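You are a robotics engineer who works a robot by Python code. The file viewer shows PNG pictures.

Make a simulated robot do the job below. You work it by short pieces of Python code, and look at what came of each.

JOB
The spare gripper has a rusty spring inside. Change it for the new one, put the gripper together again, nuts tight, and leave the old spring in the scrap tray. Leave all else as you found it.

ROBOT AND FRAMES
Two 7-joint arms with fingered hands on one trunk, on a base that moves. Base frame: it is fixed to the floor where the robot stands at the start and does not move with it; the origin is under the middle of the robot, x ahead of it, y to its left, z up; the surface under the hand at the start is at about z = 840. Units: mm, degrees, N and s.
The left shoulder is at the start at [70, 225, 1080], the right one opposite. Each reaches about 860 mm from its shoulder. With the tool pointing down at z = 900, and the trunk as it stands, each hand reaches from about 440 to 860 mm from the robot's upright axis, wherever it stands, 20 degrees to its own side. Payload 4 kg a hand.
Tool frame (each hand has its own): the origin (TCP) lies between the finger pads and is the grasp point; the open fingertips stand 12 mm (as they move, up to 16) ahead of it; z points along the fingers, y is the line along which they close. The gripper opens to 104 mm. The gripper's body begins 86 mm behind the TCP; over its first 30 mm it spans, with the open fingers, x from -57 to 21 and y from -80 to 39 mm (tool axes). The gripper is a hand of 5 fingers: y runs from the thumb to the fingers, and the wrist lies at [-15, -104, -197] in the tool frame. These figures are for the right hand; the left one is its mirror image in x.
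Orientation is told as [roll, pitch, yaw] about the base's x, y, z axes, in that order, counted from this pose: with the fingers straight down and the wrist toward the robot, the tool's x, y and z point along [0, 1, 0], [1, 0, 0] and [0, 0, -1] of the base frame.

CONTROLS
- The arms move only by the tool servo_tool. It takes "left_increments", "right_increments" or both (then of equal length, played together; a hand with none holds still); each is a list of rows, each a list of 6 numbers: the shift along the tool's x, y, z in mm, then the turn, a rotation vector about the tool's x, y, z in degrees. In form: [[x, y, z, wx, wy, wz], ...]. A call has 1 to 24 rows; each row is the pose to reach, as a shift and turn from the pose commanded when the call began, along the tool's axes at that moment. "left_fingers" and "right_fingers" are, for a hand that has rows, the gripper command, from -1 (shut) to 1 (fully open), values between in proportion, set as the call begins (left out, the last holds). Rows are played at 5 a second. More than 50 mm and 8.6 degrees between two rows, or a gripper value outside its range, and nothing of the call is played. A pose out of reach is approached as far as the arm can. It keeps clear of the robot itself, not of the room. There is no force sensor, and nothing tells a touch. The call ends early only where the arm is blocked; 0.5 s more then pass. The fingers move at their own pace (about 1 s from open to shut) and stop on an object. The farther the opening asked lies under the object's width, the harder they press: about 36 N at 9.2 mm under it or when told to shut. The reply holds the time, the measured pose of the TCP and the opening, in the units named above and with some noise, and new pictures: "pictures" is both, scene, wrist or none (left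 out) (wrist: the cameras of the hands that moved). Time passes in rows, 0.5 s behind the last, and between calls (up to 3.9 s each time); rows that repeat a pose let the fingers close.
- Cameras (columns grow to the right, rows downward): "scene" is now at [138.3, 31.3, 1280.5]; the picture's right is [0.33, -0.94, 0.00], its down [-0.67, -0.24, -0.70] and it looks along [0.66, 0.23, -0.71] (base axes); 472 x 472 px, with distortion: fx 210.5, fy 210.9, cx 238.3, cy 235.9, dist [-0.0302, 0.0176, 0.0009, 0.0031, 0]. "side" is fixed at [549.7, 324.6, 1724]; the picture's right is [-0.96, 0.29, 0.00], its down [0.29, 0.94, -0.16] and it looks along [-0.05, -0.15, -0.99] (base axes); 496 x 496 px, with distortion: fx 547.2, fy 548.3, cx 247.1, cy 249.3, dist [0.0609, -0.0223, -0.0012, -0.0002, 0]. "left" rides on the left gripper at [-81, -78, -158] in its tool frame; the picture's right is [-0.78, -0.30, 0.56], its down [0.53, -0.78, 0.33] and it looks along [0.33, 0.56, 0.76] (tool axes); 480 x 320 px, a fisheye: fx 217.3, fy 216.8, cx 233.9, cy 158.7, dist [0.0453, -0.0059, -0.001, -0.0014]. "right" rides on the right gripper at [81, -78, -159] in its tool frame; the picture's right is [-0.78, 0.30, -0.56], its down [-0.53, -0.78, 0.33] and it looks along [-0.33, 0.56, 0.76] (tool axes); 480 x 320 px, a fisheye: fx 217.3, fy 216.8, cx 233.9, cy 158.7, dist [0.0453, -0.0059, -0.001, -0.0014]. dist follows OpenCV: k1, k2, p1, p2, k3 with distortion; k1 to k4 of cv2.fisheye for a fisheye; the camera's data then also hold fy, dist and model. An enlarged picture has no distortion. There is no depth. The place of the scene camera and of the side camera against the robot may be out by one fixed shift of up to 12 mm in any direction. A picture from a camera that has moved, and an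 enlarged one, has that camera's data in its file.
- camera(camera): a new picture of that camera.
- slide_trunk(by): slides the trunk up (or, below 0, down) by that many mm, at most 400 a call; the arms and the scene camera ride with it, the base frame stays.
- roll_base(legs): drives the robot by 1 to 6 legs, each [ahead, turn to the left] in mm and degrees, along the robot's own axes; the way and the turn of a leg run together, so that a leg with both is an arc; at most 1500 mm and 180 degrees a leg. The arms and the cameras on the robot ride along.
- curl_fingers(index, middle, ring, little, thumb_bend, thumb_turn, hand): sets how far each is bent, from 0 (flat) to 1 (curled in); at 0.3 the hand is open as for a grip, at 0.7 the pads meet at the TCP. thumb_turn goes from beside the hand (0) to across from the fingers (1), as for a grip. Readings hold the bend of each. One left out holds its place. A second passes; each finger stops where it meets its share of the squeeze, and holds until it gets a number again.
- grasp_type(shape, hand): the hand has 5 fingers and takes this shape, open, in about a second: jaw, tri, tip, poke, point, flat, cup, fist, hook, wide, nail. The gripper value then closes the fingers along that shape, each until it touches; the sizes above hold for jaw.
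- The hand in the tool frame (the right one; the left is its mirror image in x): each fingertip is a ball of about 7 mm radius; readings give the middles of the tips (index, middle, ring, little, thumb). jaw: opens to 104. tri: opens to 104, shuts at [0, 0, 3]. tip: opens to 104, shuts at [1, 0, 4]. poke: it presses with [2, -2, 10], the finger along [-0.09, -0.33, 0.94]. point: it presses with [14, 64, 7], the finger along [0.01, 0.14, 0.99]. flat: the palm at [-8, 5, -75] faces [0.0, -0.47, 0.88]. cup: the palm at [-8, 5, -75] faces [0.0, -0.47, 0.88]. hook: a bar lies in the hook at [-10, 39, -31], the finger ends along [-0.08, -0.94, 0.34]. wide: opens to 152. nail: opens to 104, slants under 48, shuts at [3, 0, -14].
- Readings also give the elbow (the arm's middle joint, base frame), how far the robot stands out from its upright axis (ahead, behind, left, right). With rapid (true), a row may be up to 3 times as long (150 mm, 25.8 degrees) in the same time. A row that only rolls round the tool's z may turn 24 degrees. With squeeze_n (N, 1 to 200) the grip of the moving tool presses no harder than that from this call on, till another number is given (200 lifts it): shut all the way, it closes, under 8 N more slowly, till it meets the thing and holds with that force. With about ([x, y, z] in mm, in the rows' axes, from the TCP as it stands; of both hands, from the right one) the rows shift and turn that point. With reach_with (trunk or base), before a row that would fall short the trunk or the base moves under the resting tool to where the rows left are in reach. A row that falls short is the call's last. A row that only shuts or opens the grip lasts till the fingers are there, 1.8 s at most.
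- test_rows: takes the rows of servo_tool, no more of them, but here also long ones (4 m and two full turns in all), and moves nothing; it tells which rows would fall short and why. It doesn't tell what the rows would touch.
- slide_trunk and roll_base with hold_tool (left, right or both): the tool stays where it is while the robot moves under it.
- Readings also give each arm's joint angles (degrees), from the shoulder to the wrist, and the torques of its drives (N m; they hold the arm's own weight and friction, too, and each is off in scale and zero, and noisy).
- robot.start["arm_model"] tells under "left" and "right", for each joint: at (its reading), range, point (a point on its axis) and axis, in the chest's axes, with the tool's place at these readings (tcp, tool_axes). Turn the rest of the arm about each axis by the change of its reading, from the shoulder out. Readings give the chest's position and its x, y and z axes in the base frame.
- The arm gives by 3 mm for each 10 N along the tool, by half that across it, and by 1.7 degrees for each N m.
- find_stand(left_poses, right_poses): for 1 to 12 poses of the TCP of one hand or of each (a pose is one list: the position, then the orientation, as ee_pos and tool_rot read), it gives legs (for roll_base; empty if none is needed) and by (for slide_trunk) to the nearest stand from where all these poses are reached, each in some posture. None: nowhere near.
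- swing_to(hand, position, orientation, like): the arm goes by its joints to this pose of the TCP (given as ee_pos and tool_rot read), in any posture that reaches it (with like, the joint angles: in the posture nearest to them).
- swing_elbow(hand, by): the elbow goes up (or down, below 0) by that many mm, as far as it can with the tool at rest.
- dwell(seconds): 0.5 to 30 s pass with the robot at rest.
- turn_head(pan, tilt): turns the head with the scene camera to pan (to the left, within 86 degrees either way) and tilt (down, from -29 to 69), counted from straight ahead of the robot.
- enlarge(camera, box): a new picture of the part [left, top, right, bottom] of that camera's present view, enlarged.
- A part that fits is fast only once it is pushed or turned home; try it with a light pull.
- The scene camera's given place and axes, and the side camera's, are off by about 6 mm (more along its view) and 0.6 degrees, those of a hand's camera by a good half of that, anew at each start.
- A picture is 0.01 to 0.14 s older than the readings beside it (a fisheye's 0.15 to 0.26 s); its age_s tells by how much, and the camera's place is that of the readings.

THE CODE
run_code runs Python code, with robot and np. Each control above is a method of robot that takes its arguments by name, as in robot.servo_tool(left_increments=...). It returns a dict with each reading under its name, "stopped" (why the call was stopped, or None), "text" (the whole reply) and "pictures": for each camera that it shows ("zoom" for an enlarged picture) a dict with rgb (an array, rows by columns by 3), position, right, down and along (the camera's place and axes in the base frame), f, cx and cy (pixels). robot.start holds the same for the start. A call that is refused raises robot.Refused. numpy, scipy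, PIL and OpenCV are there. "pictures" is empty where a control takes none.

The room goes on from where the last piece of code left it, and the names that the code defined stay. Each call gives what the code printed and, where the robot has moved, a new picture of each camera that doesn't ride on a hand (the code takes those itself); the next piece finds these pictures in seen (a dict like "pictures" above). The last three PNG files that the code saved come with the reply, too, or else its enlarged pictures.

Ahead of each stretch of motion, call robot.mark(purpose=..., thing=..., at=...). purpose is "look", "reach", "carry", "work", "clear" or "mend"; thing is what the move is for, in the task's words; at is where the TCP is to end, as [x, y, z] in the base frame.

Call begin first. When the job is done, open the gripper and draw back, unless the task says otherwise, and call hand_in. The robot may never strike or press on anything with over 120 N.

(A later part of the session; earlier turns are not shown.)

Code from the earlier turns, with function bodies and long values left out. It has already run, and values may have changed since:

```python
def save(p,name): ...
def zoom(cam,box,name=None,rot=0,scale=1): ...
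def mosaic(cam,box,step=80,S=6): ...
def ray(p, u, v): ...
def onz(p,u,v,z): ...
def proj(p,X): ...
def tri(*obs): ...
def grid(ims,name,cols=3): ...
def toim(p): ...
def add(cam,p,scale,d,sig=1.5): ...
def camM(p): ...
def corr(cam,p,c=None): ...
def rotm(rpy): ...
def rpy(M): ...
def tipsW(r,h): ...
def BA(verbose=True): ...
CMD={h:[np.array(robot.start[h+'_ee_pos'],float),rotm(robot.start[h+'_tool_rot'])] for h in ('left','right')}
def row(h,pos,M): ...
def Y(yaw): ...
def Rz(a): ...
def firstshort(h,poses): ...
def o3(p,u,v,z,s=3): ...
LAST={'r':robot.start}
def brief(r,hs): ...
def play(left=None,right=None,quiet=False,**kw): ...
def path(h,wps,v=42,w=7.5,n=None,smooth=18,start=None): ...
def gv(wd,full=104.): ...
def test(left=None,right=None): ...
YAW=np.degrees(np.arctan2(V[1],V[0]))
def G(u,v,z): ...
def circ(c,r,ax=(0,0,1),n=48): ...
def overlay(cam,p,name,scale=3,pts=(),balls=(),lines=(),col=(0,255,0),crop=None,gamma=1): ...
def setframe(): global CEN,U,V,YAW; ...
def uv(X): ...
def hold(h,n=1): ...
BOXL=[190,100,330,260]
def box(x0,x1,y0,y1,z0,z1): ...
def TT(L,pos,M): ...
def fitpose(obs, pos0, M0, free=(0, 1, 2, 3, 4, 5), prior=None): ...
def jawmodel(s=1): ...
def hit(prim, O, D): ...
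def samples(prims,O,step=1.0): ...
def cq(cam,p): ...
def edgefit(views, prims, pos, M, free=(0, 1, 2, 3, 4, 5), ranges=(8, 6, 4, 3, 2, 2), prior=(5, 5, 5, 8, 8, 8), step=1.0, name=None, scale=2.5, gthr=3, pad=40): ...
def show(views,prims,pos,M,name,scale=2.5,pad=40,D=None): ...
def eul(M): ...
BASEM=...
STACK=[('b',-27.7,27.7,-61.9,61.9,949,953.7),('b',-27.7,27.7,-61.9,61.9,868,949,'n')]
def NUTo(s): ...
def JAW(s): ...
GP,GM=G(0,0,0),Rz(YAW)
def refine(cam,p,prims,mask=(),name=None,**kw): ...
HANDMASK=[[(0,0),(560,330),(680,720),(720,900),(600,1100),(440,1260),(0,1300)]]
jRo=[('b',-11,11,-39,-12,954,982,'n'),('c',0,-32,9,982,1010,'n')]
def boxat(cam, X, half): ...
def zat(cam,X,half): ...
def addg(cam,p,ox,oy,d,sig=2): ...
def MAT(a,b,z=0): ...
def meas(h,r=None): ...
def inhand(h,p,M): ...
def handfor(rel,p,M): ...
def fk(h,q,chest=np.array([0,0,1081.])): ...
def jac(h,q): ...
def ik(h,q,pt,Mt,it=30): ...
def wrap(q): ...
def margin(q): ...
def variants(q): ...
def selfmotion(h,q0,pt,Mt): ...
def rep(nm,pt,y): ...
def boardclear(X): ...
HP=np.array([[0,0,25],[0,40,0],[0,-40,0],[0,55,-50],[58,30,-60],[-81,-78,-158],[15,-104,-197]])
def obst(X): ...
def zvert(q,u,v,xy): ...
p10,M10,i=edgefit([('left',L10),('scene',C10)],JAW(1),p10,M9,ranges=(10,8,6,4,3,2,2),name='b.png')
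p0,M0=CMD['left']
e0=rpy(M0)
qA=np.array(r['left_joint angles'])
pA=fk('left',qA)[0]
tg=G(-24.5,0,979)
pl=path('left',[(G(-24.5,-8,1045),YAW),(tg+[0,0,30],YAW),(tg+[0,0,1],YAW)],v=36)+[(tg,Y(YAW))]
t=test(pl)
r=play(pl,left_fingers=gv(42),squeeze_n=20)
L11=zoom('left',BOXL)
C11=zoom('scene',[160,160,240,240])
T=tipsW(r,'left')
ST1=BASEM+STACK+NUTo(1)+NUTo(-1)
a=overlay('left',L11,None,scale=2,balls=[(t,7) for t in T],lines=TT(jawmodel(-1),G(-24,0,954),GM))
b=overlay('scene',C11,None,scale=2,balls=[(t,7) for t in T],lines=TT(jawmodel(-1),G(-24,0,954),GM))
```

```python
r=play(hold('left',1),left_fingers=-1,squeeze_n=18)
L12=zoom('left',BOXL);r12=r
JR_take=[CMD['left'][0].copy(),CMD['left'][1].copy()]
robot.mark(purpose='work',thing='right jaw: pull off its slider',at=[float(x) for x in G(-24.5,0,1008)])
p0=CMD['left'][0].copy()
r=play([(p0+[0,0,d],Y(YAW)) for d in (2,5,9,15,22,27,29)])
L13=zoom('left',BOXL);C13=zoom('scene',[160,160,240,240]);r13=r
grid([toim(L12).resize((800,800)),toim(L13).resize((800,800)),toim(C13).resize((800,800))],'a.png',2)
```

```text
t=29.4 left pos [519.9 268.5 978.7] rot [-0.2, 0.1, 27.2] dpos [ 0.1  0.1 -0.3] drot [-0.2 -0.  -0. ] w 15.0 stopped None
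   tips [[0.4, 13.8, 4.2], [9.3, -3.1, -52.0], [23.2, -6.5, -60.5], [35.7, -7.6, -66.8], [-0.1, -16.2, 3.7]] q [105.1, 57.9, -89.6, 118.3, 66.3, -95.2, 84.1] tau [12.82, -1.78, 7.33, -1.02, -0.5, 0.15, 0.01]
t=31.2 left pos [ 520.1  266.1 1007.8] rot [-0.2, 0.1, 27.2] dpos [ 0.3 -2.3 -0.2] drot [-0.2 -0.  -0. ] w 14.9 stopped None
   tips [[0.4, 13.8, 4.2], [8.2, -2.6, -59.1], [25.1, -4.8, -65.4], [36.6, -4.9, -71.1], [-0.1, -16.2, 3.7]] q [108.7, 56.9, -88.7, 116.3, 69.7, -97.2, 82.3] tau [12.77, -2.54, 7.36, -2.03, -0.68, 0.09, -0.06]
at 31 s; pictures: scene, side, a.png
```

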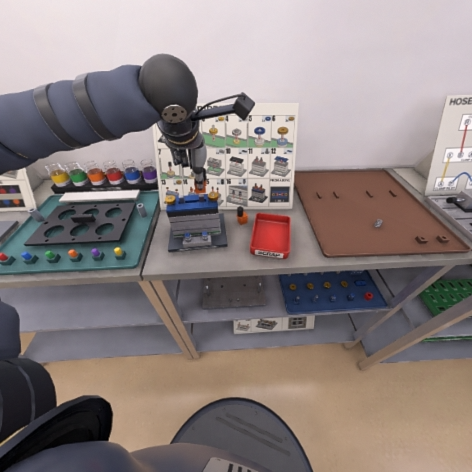

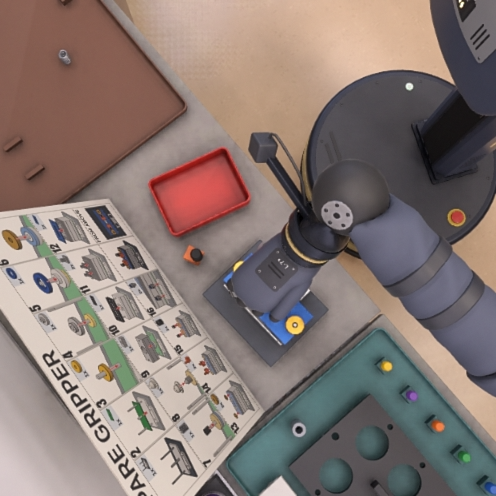

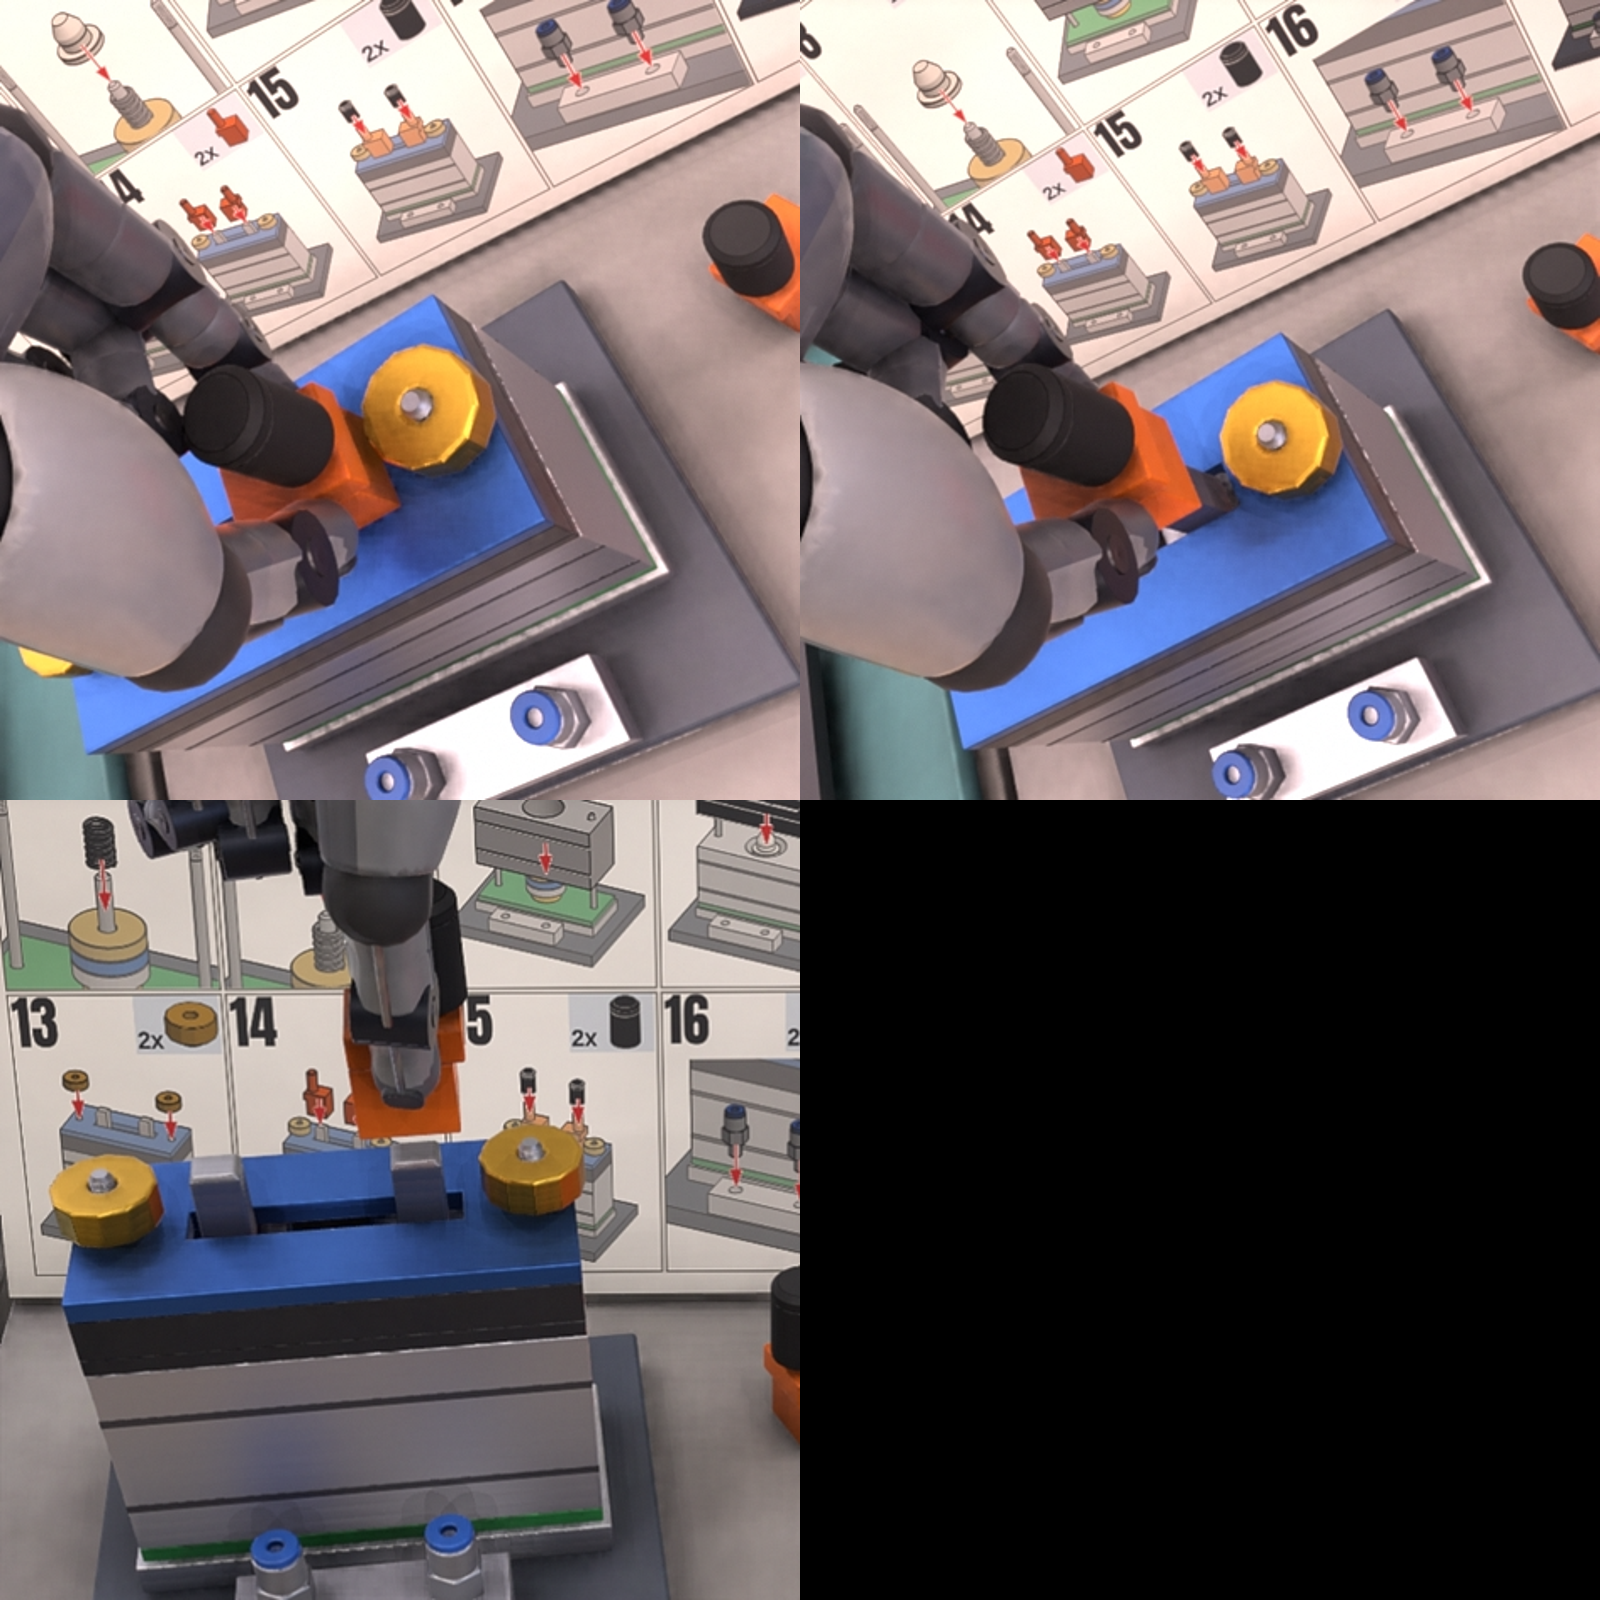

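```python
fmR=[[(0,0),(420,450),(540,700),(330,700),(330,850),(420,940),(600,880),(650,1000),(560,1130),(440,1260),(0,1300)]]
p13,M13,i=edgefit([('left',L13,fmR),('scene',C13)],JAW(-1),G(-25.5,-1,983),GM,ranges=(8,6,4,3,2,2));print(uv(p13),eul(M13),i)
relJR=inhand('left',p13,M13);print(relJR[0])
tg=MAT(135,50,25.0);yy=-15
pl=path('left',[(CMD['left'][0]+[8,-25,12],YAW),(np.array([600,110,1000]),8),(np.r_[tg[:2]+[-6,10],925],yy),(tg+[0,0,15],yy),(tg+[0,0,2],yy)],v=44)+[(tg,Y(yy))]
t=test(pl);print(np.array([p for p,_ in pl]).round(0))
print(min(boardclear(p+HP@M.T).min() for p,M in pl))
for tg2,y2 in ((MAT(45,45,10),-25),(MAT(45,100,10),-30),(MAT(45,100,10),-45)):
    test(path('left',[(np.array([560,110,1000]),0),(np.r_[tg2[:2],925],y2),(tg2,y2)],v=45))
```

```text
[-24.2  -2.6 984.2] [-0.7 -0.  27.8] n=502 med=0.50
[ 2.64809757 -1.75889935 23.59501943]
12 every row is in reach
[[ 523.  259. 1014.]
 [ 535.  227. 1020.]
 [ 557.  185. 1015.]
 [ 580.  144. 1008.]
 [ 603.  104.  999.]
 [ 624.   63.  987.]
 [ 645.   23.  972.]
 [ 665.  -15.  951.]
 [ 680.  -43.  917.]
 [ 684.  -49.  883.]
 [ 684.  -49.  871.]
 [ 684.  -49.  869.]]
31.009202895793475
12 every row is in reach
13 every row is in reach
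13 every row is in reach
at 31 s; pictures: scene, side
```

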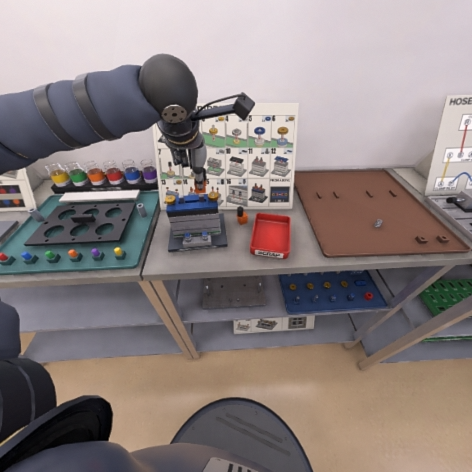

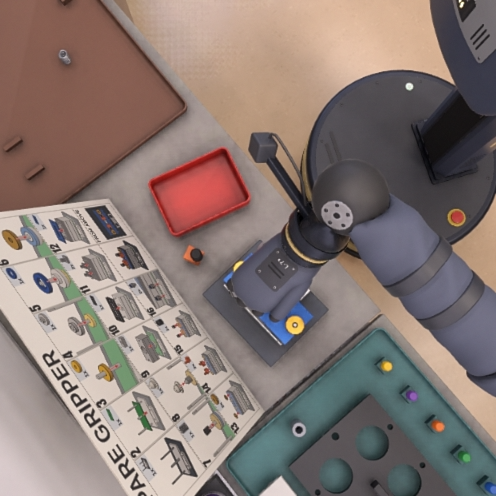

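```python
tg=MAT(135,50,24.0)
pl=pl[:-1]+[(tg,Y(yy))]
robot.mark(purpose='carry',thing='right jaw to the mat',at=[float(x) for x in tg])
r=play(pl)
p14,M14=meas('left');p14,M14=p14+M14@relJR[0],M14@relJR[1]
L14=zoom('left',BOXL);C14=zat('scene',p14+[0,0,20],20)
p14,M14,i=edgefit([('left',L14,fmR),('scene',C14)],JAW(-1),p14,M14,ranges=(8,6,4,3,2,2),name='a.png');print(p14.round(1),eul(M14),i)
```

```text
t=33.9 left pos [684.1 -50.5 869.4] rot [0.3, -0.1, -15.1] dpos [ 0.2 -1.1  1.4] drot [ 0.3 -0.2 -0.1] w 14.9 stopped None
   tips [[0.4, 13.8, 4.2], [8.2, -2.6, -59.1], [25.1, -4.8, -65.4], [36.6, -4.9, -71.1], [-1.0, -15.6, 3.1]] q [89.7, 6.0, -91.9, 62.8, 63.3, -61.7, 49.1] tau [20.11, 0.71, 6.34, 0.19, -0.45, 0.43, 0.03]
[681.1 -49.1 847.3] [ -0.1  -0.2 -14.5] n=476 med=0.49
at 34 s; pictures: scene, side, a.png
```

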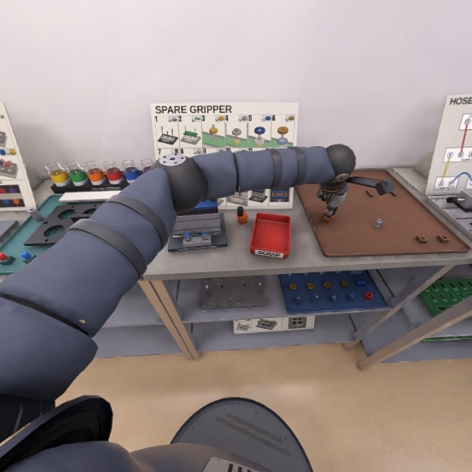

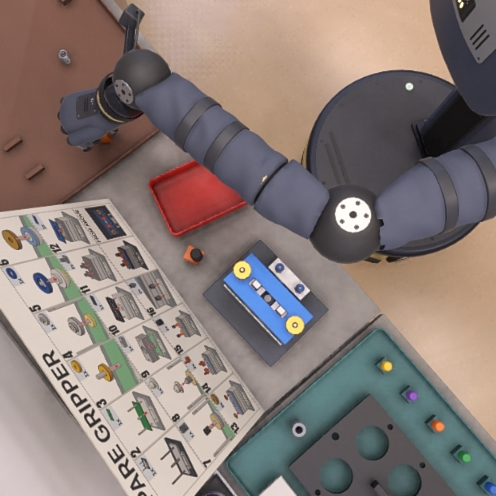

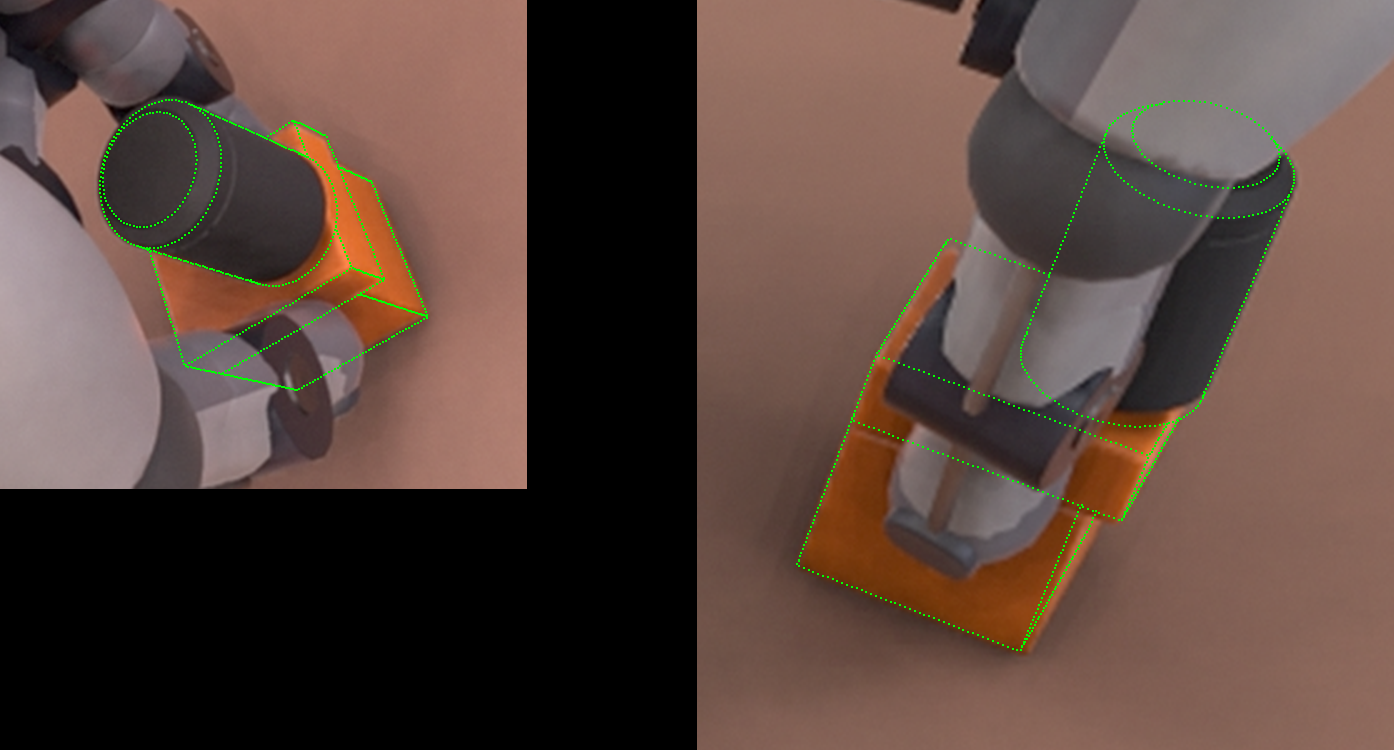

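```python
p0,M0=CMD['left']
r=play([(p0-[0,0,d],M0) for d in (2,3)])
JR_put=[CMD['left'][0].copy(),CMD['left'][1].copy()]
robot.mark(purpose='clear',thing='right jaw',at=[670.,-40.,940.])
r=play(hold('left',1),left_fingers=gv(44))
L15=zoom('left',BOXL);C15=zat('scene',p14+[0,0,20],20)
p15,M15,i=edgefit([('left',L15),('scene',C15)],JAW(-1),p14-[0,0,3],M14,ranges=(8,6,4,3,2,2));print(p15.round(1),eul(M15),i)
JR_POS,JR_YAW=p15.copy(),eul(M15)[2]
S15=zoom('side',[222,252,314,344],'a.png',scale=2.5)
C15g=zoom('scene',[160,180,230,250],'b.png',scale=2.5)
```

```text
t=34.4 left pos [684.  -50.3 868.9] rot [0.3, -0.2, -15.1] dpos [ 0.1 -0.9  3.9] drot [ 0.2 -0.3 -0.1] w 15.0 stopped None
   tips [[0.4, 13.8, 4.2], [8.2, -2.6, -59.1], [25.1, -4.8, -65.4], [36.6, -4.9, -71.1], [-1.0, -15.6, 3.1]] q [89.5, 6.0, -91.9, 62.9, 63.1, -61.6, 49.2] tau [16.45, 0.67, 5.17, 0.03, -0.28, 0.1, -0.03]
t=35.9 left pos [684.3 -49.3 865.4] rot [0.3, -0.1, -15.0] dpos [0.4 0.1 0.4] drot [ 0.3 -0.2  0. ] w 44.1 stopped None
   tips [[0.3, 29.1, 4.1], [7.8, -3.3, -47.5], [25.0, -7.1, -56.5], [35.8, -9.1, -61.9], [-0.4, -31.5, 2.4]] q [89.2, 6.0, -92.1, 62.8, 62.9, -61.4, 49.3] tau [20.3, 0.23, 6.57, -0.23, -0.47, 0.53, 0.02]
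[681.5 -49.1 847. ] [  0.1  -0.6 -14.8] n=565 med=0.45
at 36 s; pictures: scene, side, a.png, b.png
```

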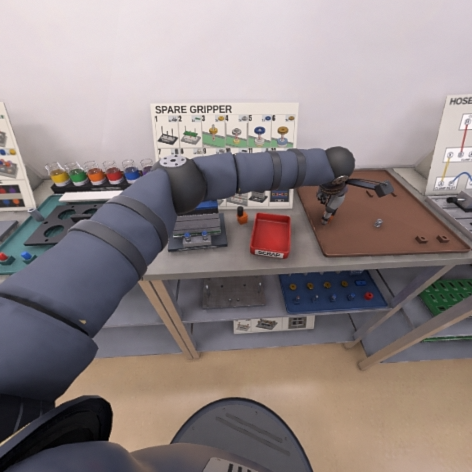

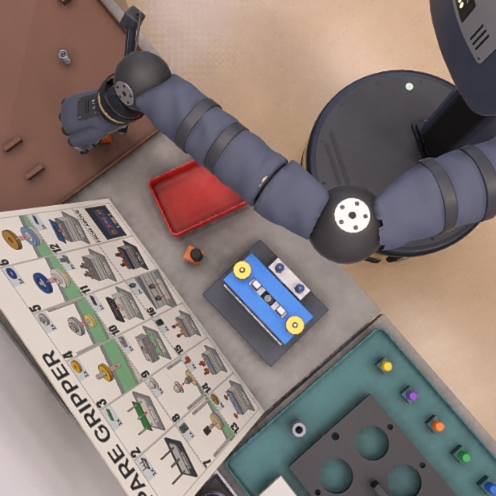

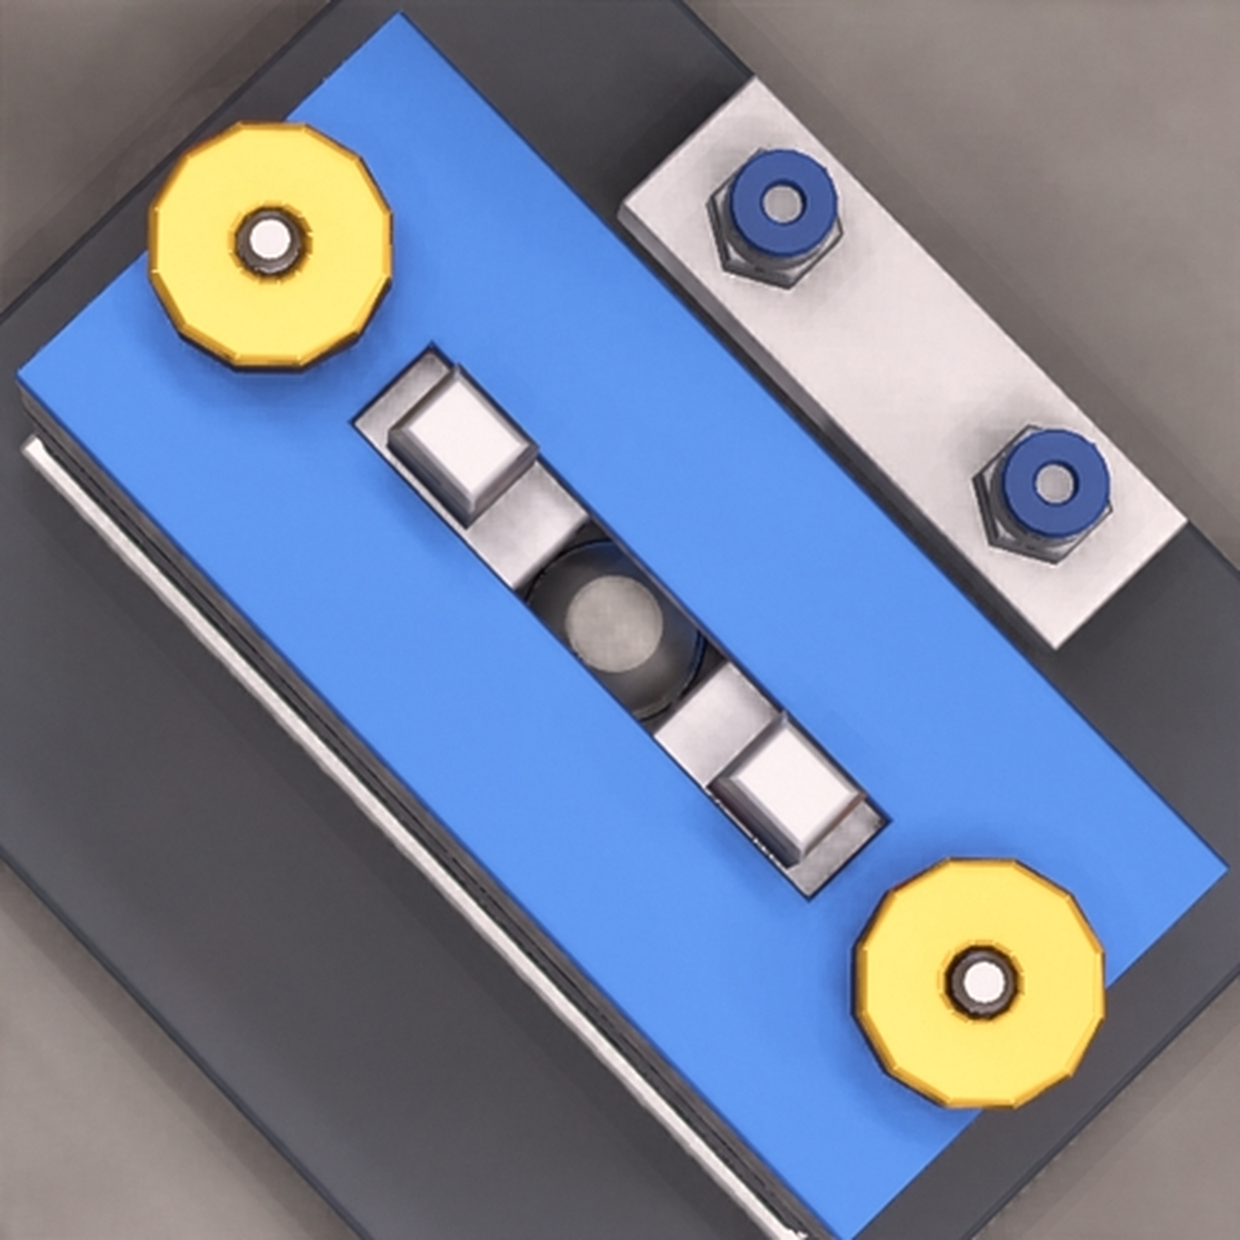

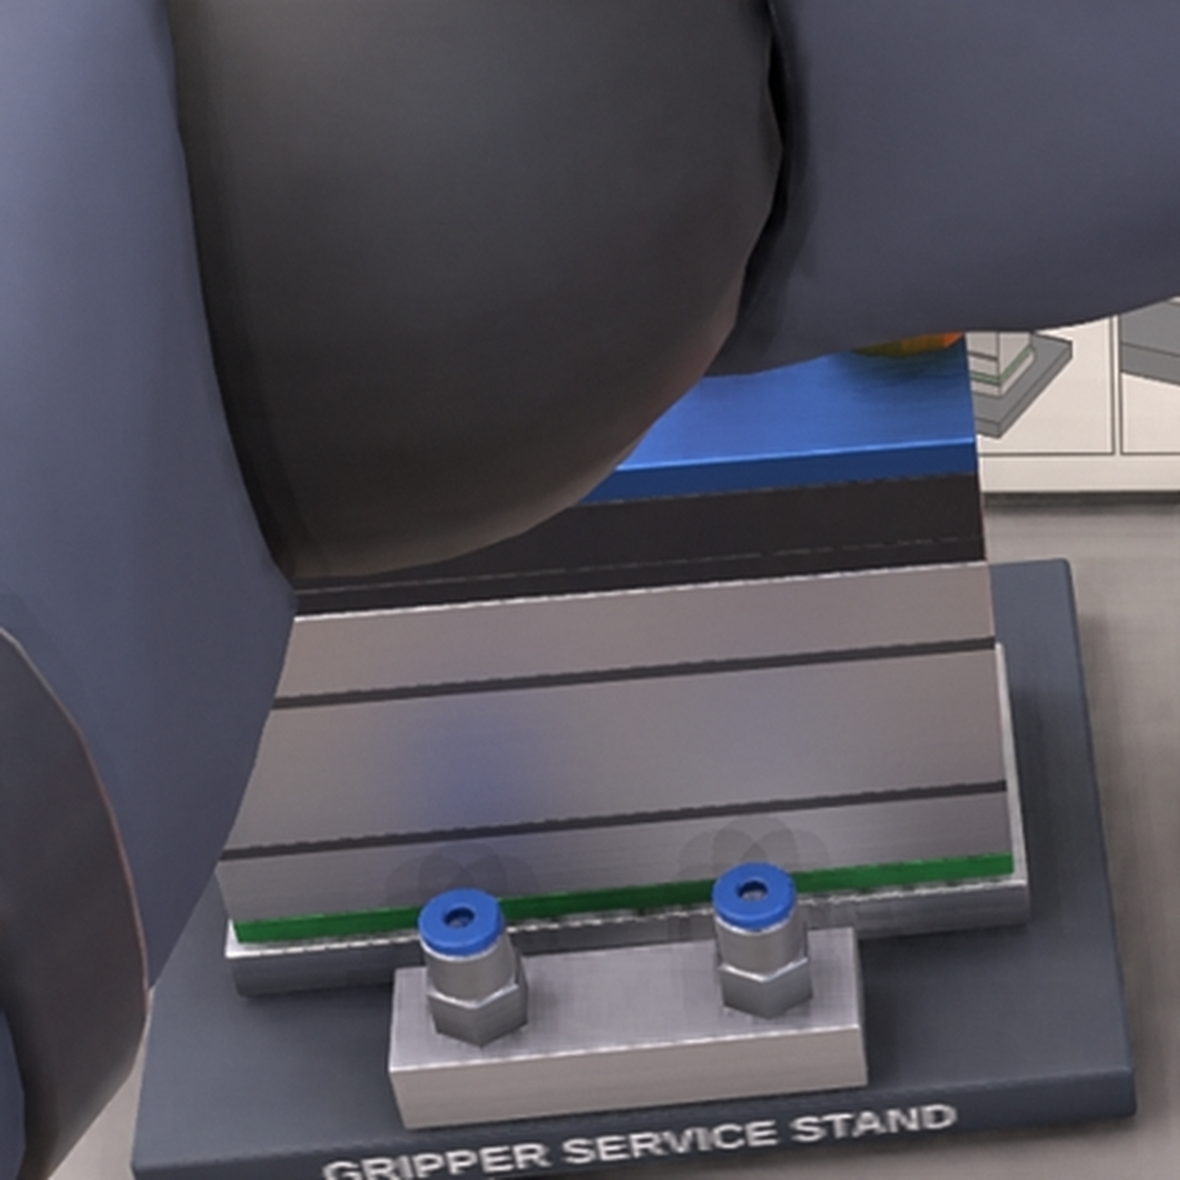

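```python
def shiftz(prims,dz): return [(x[0],*x[1:5],x[5]+dz,x[6]+dz,*x[7:]) if x[0]=='b' else (*x[:4],x[4]+dz,x[5]+dz,*x[6:]) for x in prims]
refine('side',S15,BASEM+STACK+NUTo(1)+NUTo(-1));refine('left',L13,ST1+[('b',-11,11,-39,-12,984,1012,'n')],HANDMASK);refine('scene',C13,ST1)
views=[('side',S15),('left',L13),('scene',C13)]
for th in (9,10,11):
    p,M,i=edgefit(views,[('c',0,0,13,0,th),('c',0,0,3.6,0,th,'t')],G(-52,0,953.7),GM,free=(0,1,2),ranges=(4,3,2,2),name='a.png' if th==10 else None);print(th,uv(p),i)
POST=[('b',-5.5,5.5,-5.5,5.5,0,14),('b',-4.3,4.3,-4.3,4.3,14,15.3),('b',-27,27,-30,30,-6,0,'n')]
for s in (1,-1):
    p,M,i=edgefit([('side',S15),('scene',C13)],POST,G(24.5*s,0,953.7),GM,free=(0,1,2,5),ranges=(4,3,2,2),name='b.png');print(s,uv(p),eul(M),i)
```

```text
refine side object seen shifted by (u,v,z) [-0.2 -0.5 -3.7] rot [-0.02  0.24  0.11] n=803 med=0.26
refine left object seen shifted by (u,v,z) [ 0.6 -0.8  0.9] rot [-0.08  0.03 -0.02] n=661 med=0.27
refine scene object seen shifted by (u,v,z) [ 0.1 -2.2  0.5] rot [ 0.21 -0.4  -0.04] n=586 med=0.47
9 [-5.270e+01 -2.000e-01  9.542e+02] n=306 med=0.80
10 [-5.240e+01 -1.000e-01  9.572e+02] n=364 med=0.82
11 [-5.250e+01 -1.000e-01  9.566e+02] n=402 med=0.83
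1 [ 24.4   0.  953.8] [ 0.   0.  27.4] n=254 med=0.30
-1 [-2.420e+01 -2.000e-01  9.562e+02] [ 0.   0.  26.9] n=236 med=0.71
at 36 s; pictures: a.png, b.png
```

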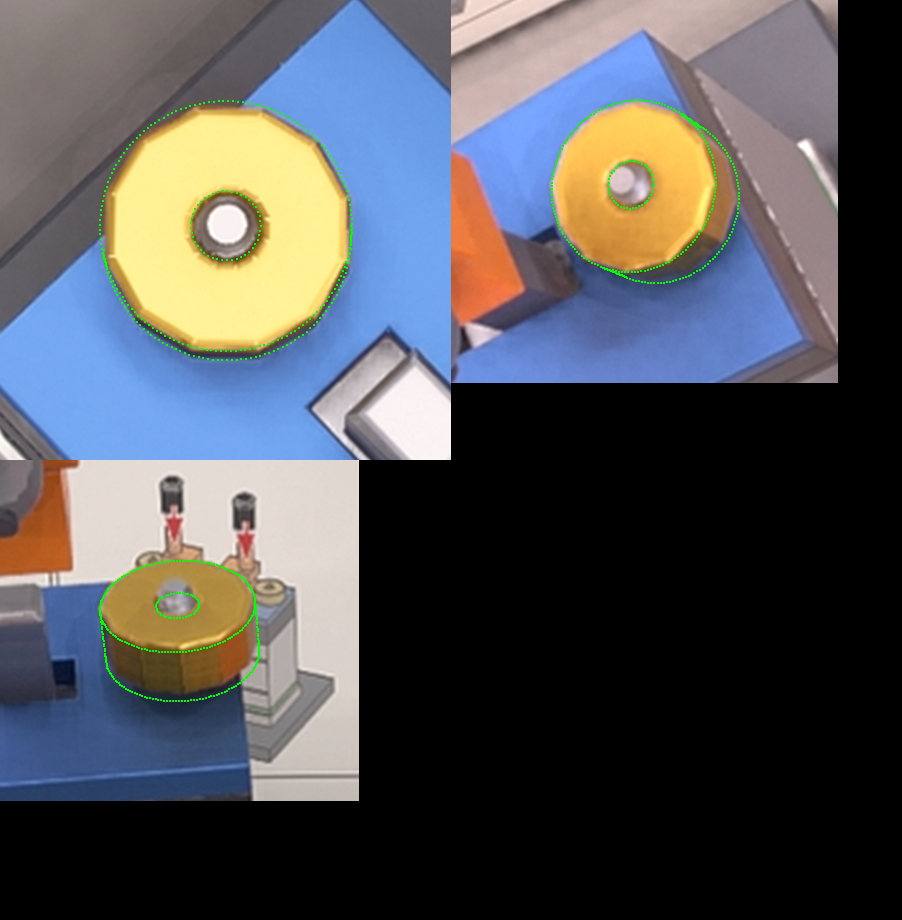

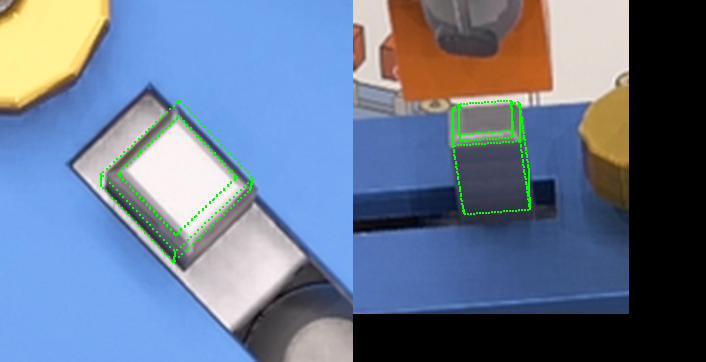

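```python
OFF=np.array([0.6,-0.8,0.5])   # where the gripper lies in the left hand's readings, against the model
def GL(u,v,z): return G(u+OFF[0],v+OFF[1],z+OFF[2])
p0,M0=CMD['left']
tg=GL(-52,0,966.5);Y0=-17
pl=path('left',[(p0+[0,0,55],-15),(np.array([600,90,1000]),-16),(tg+[3,-8,45],Y0),(tg+[0,0,20],Y0),(tg+[0,0,1.5],Y0)],v=44)+[(tg,Y(Y0))]
t=test(pl);print(np.array([p for p,_ in pl]).round(0));assert 'every row' in t
robot.mark(purpose='reach',thing='right nut',at=[float(x) for x in tg])
r=play(pl)
BOXN=[205,125,305,225]
def NUT(): return [('c',0,0,12.8,4.8,13.6),('c',0,0,3.6,0,13.6,'t')]
L16=zoom('left',BOXL);C16=zoom('scene',[160,170,240,250])
T=tipsW(r,'left');print(uv(T))
refine('left',L16,ST1,HANDMASK);refine('scene',C16,ST1)
ln=[circ(G(-52,0,967.3),12.8),circ(G(-52,0,958.5),12.8)]
a=overlay('left',L16,None,scale=2,balls=[(t,7) for t in T],lines=ln);b=overlay('scene',C16,None,scale=2,balls=[(t,7) for t in T],lines=ln);grid([a,b],'a.png',2)
```

```text
13 every row is in reach
[[ 6.840e+02 -4.900e+01  8.760e+02]
 [ 6.840e+02 -4.900e+01  9.100e+02]
 [ 6.740e+02 -3.400e+01  9.490e+02]
 [ 6.530e+02 -1.000e+00  9.710e+02]
 [ 6.310e+02  3.500e+01  9.860e+02]
 [ 6.090e+02  7.300e+01  9.970e+02]
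 [ 5.890e+02  1.130e+02  1.003e+03]
 [ 5.700e+02  1.540e+02  1.007e+03]
 [ 5.510e+02  1.950e+02  1.010e+03]
 [ 5.340e+02  2.370e+02  1.012e+03]
 [ 5.310e+02  2.440e+02  9.800e+02]
 [ 5.310e+02  2.440e+02  9.680e+02]
 [ 5.310e+02  2.440e+02  9.670e+02]]
t=39.0 left pos [533.1 244.1 966.9] rot [-0.2, -0.1, -16.8] dpos [ 1.7 -0.1 -0.1] drot [-0.2 -0.   0.2] w 44.1 stopped None
   tips [[0.3, 29.1, 4.1], [8.1, -4.2, -47.1], [25.4, -6.7, -55.5], [35.8, -9.1, -61.9], [-0.4, -31.5, 2.4]] q [97.9, 64.3, -83.9, 114.4, 77.6, -69.8, 36.2] tau [12.02, -1.23, 7.79, -1.11, -0.37, 0.7, 0.03]
[[ -72.2   21.8  962.8]
 [ -43.3    3.3 1014. ]
 [ -29.1   13.6 1022.3]
 [ -19.9   19.1 1028.7]
 [ -30.6  -22.3  964.4]]
refine left object seen shifted by (u,v,z) [ 1.9 -0.5  1. ] rot [ 0.09 -0.04 -0.09] n=344 med=0.26
refine scene object seen shifted by (u,v,z) [ 0.1 -2.7  0.9] rot [-0.01 -0.42 -0.27] n=782 med=0.49
at 39 s; pictures: scene, side, a.png
```

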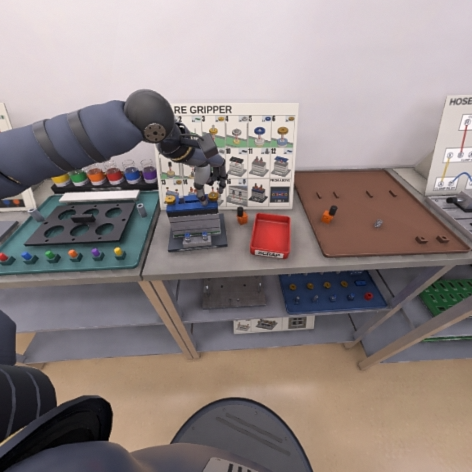

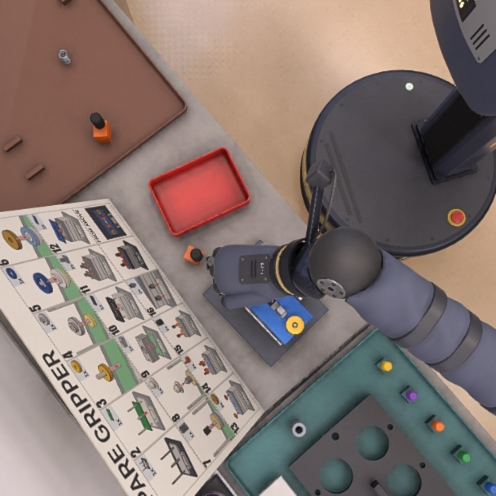

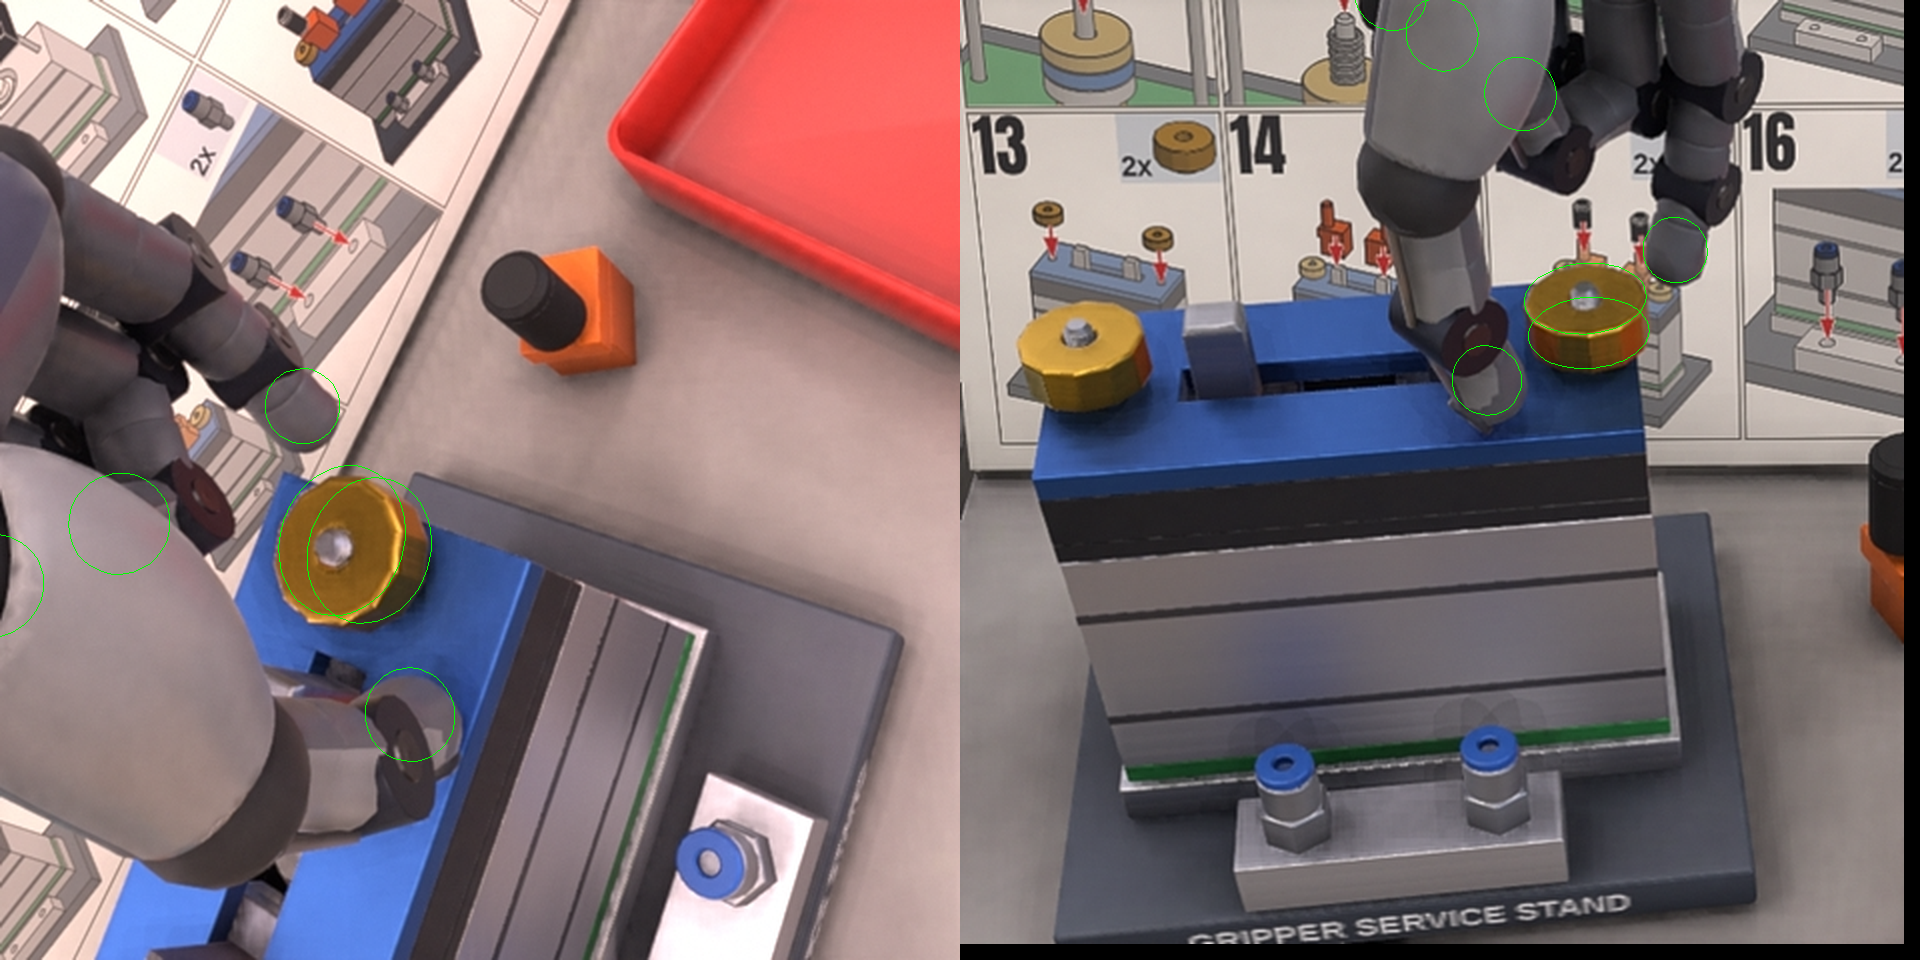

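```python
robot.mark(purpose='work',thing='right nut: unscrew',at=[float(x) for x in tg])
r=play(hold('left',1),left_fingers=-1,squeeze_n=30)
La=zoom('left',BOXN)
def turn(h,pos,yaws,dz=0):
    n=len(yaws);return [(np.array(pos)+[0,0,dz*(k+1)/n],Y(y)) for k,y in enumerate(yaws)]
r=play(turn('left',tg,[Y0+a for a in (5,14,28,46,64,79,88,90)]))
Lb=zoom('left',BOXN);Cb=zoom('scene',[160,170,240,250])
grid([toim(La).resize((800,800)),toim(Lb).resize((800,800)),toim(Cb).resize((800,800))],'a.png',2)
```

```text
t=40.9 left pos [533.  244.1 966.7] rot [-0.2, -0.1, -16.7] dpos [ 1.6 -0.1 -0.3] drot [-0.2 -0.   0.3] w 18.7 stopped None
   tips [[-0.3, 16.7, 4.2], [8.1, -3.9, -52.6], [25.3, -7.3, -60.7], [36.0, -7.6, -66.4], [-0.6, -16.2, 1.8]] q [97.8, 64.3, -83.9, 114.4, 77.5, -69.8, 36.3] tau [13.16, -0.65, 8.31, -0.67, -0.37, 0.68, 0.02]
t=43.0 left pos [533.4 243.9 966.7] rot [-0.2, -0.3, 73.1] dpos [ 2.  -0.3 -0.3] drot [ 0.2 -0.3  0.1] w 18.7 stopped None
   tips [[-0.3, 16.7, 4.2], [8.1, -2.1, -58.4], [25.0, -5.4, -66.0], [36.9, -4.8, -71.2], [-0.6, -16.2, 1.8]] q [115.3, 37.3, -108.3, 102.6, 81.6, -109.1, 131.2] tau [15.86, -0.53, 5.48, -2.56, -0.56, -1.15, -0.01]
at 43 s; pictures: scene, side, a.png
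```

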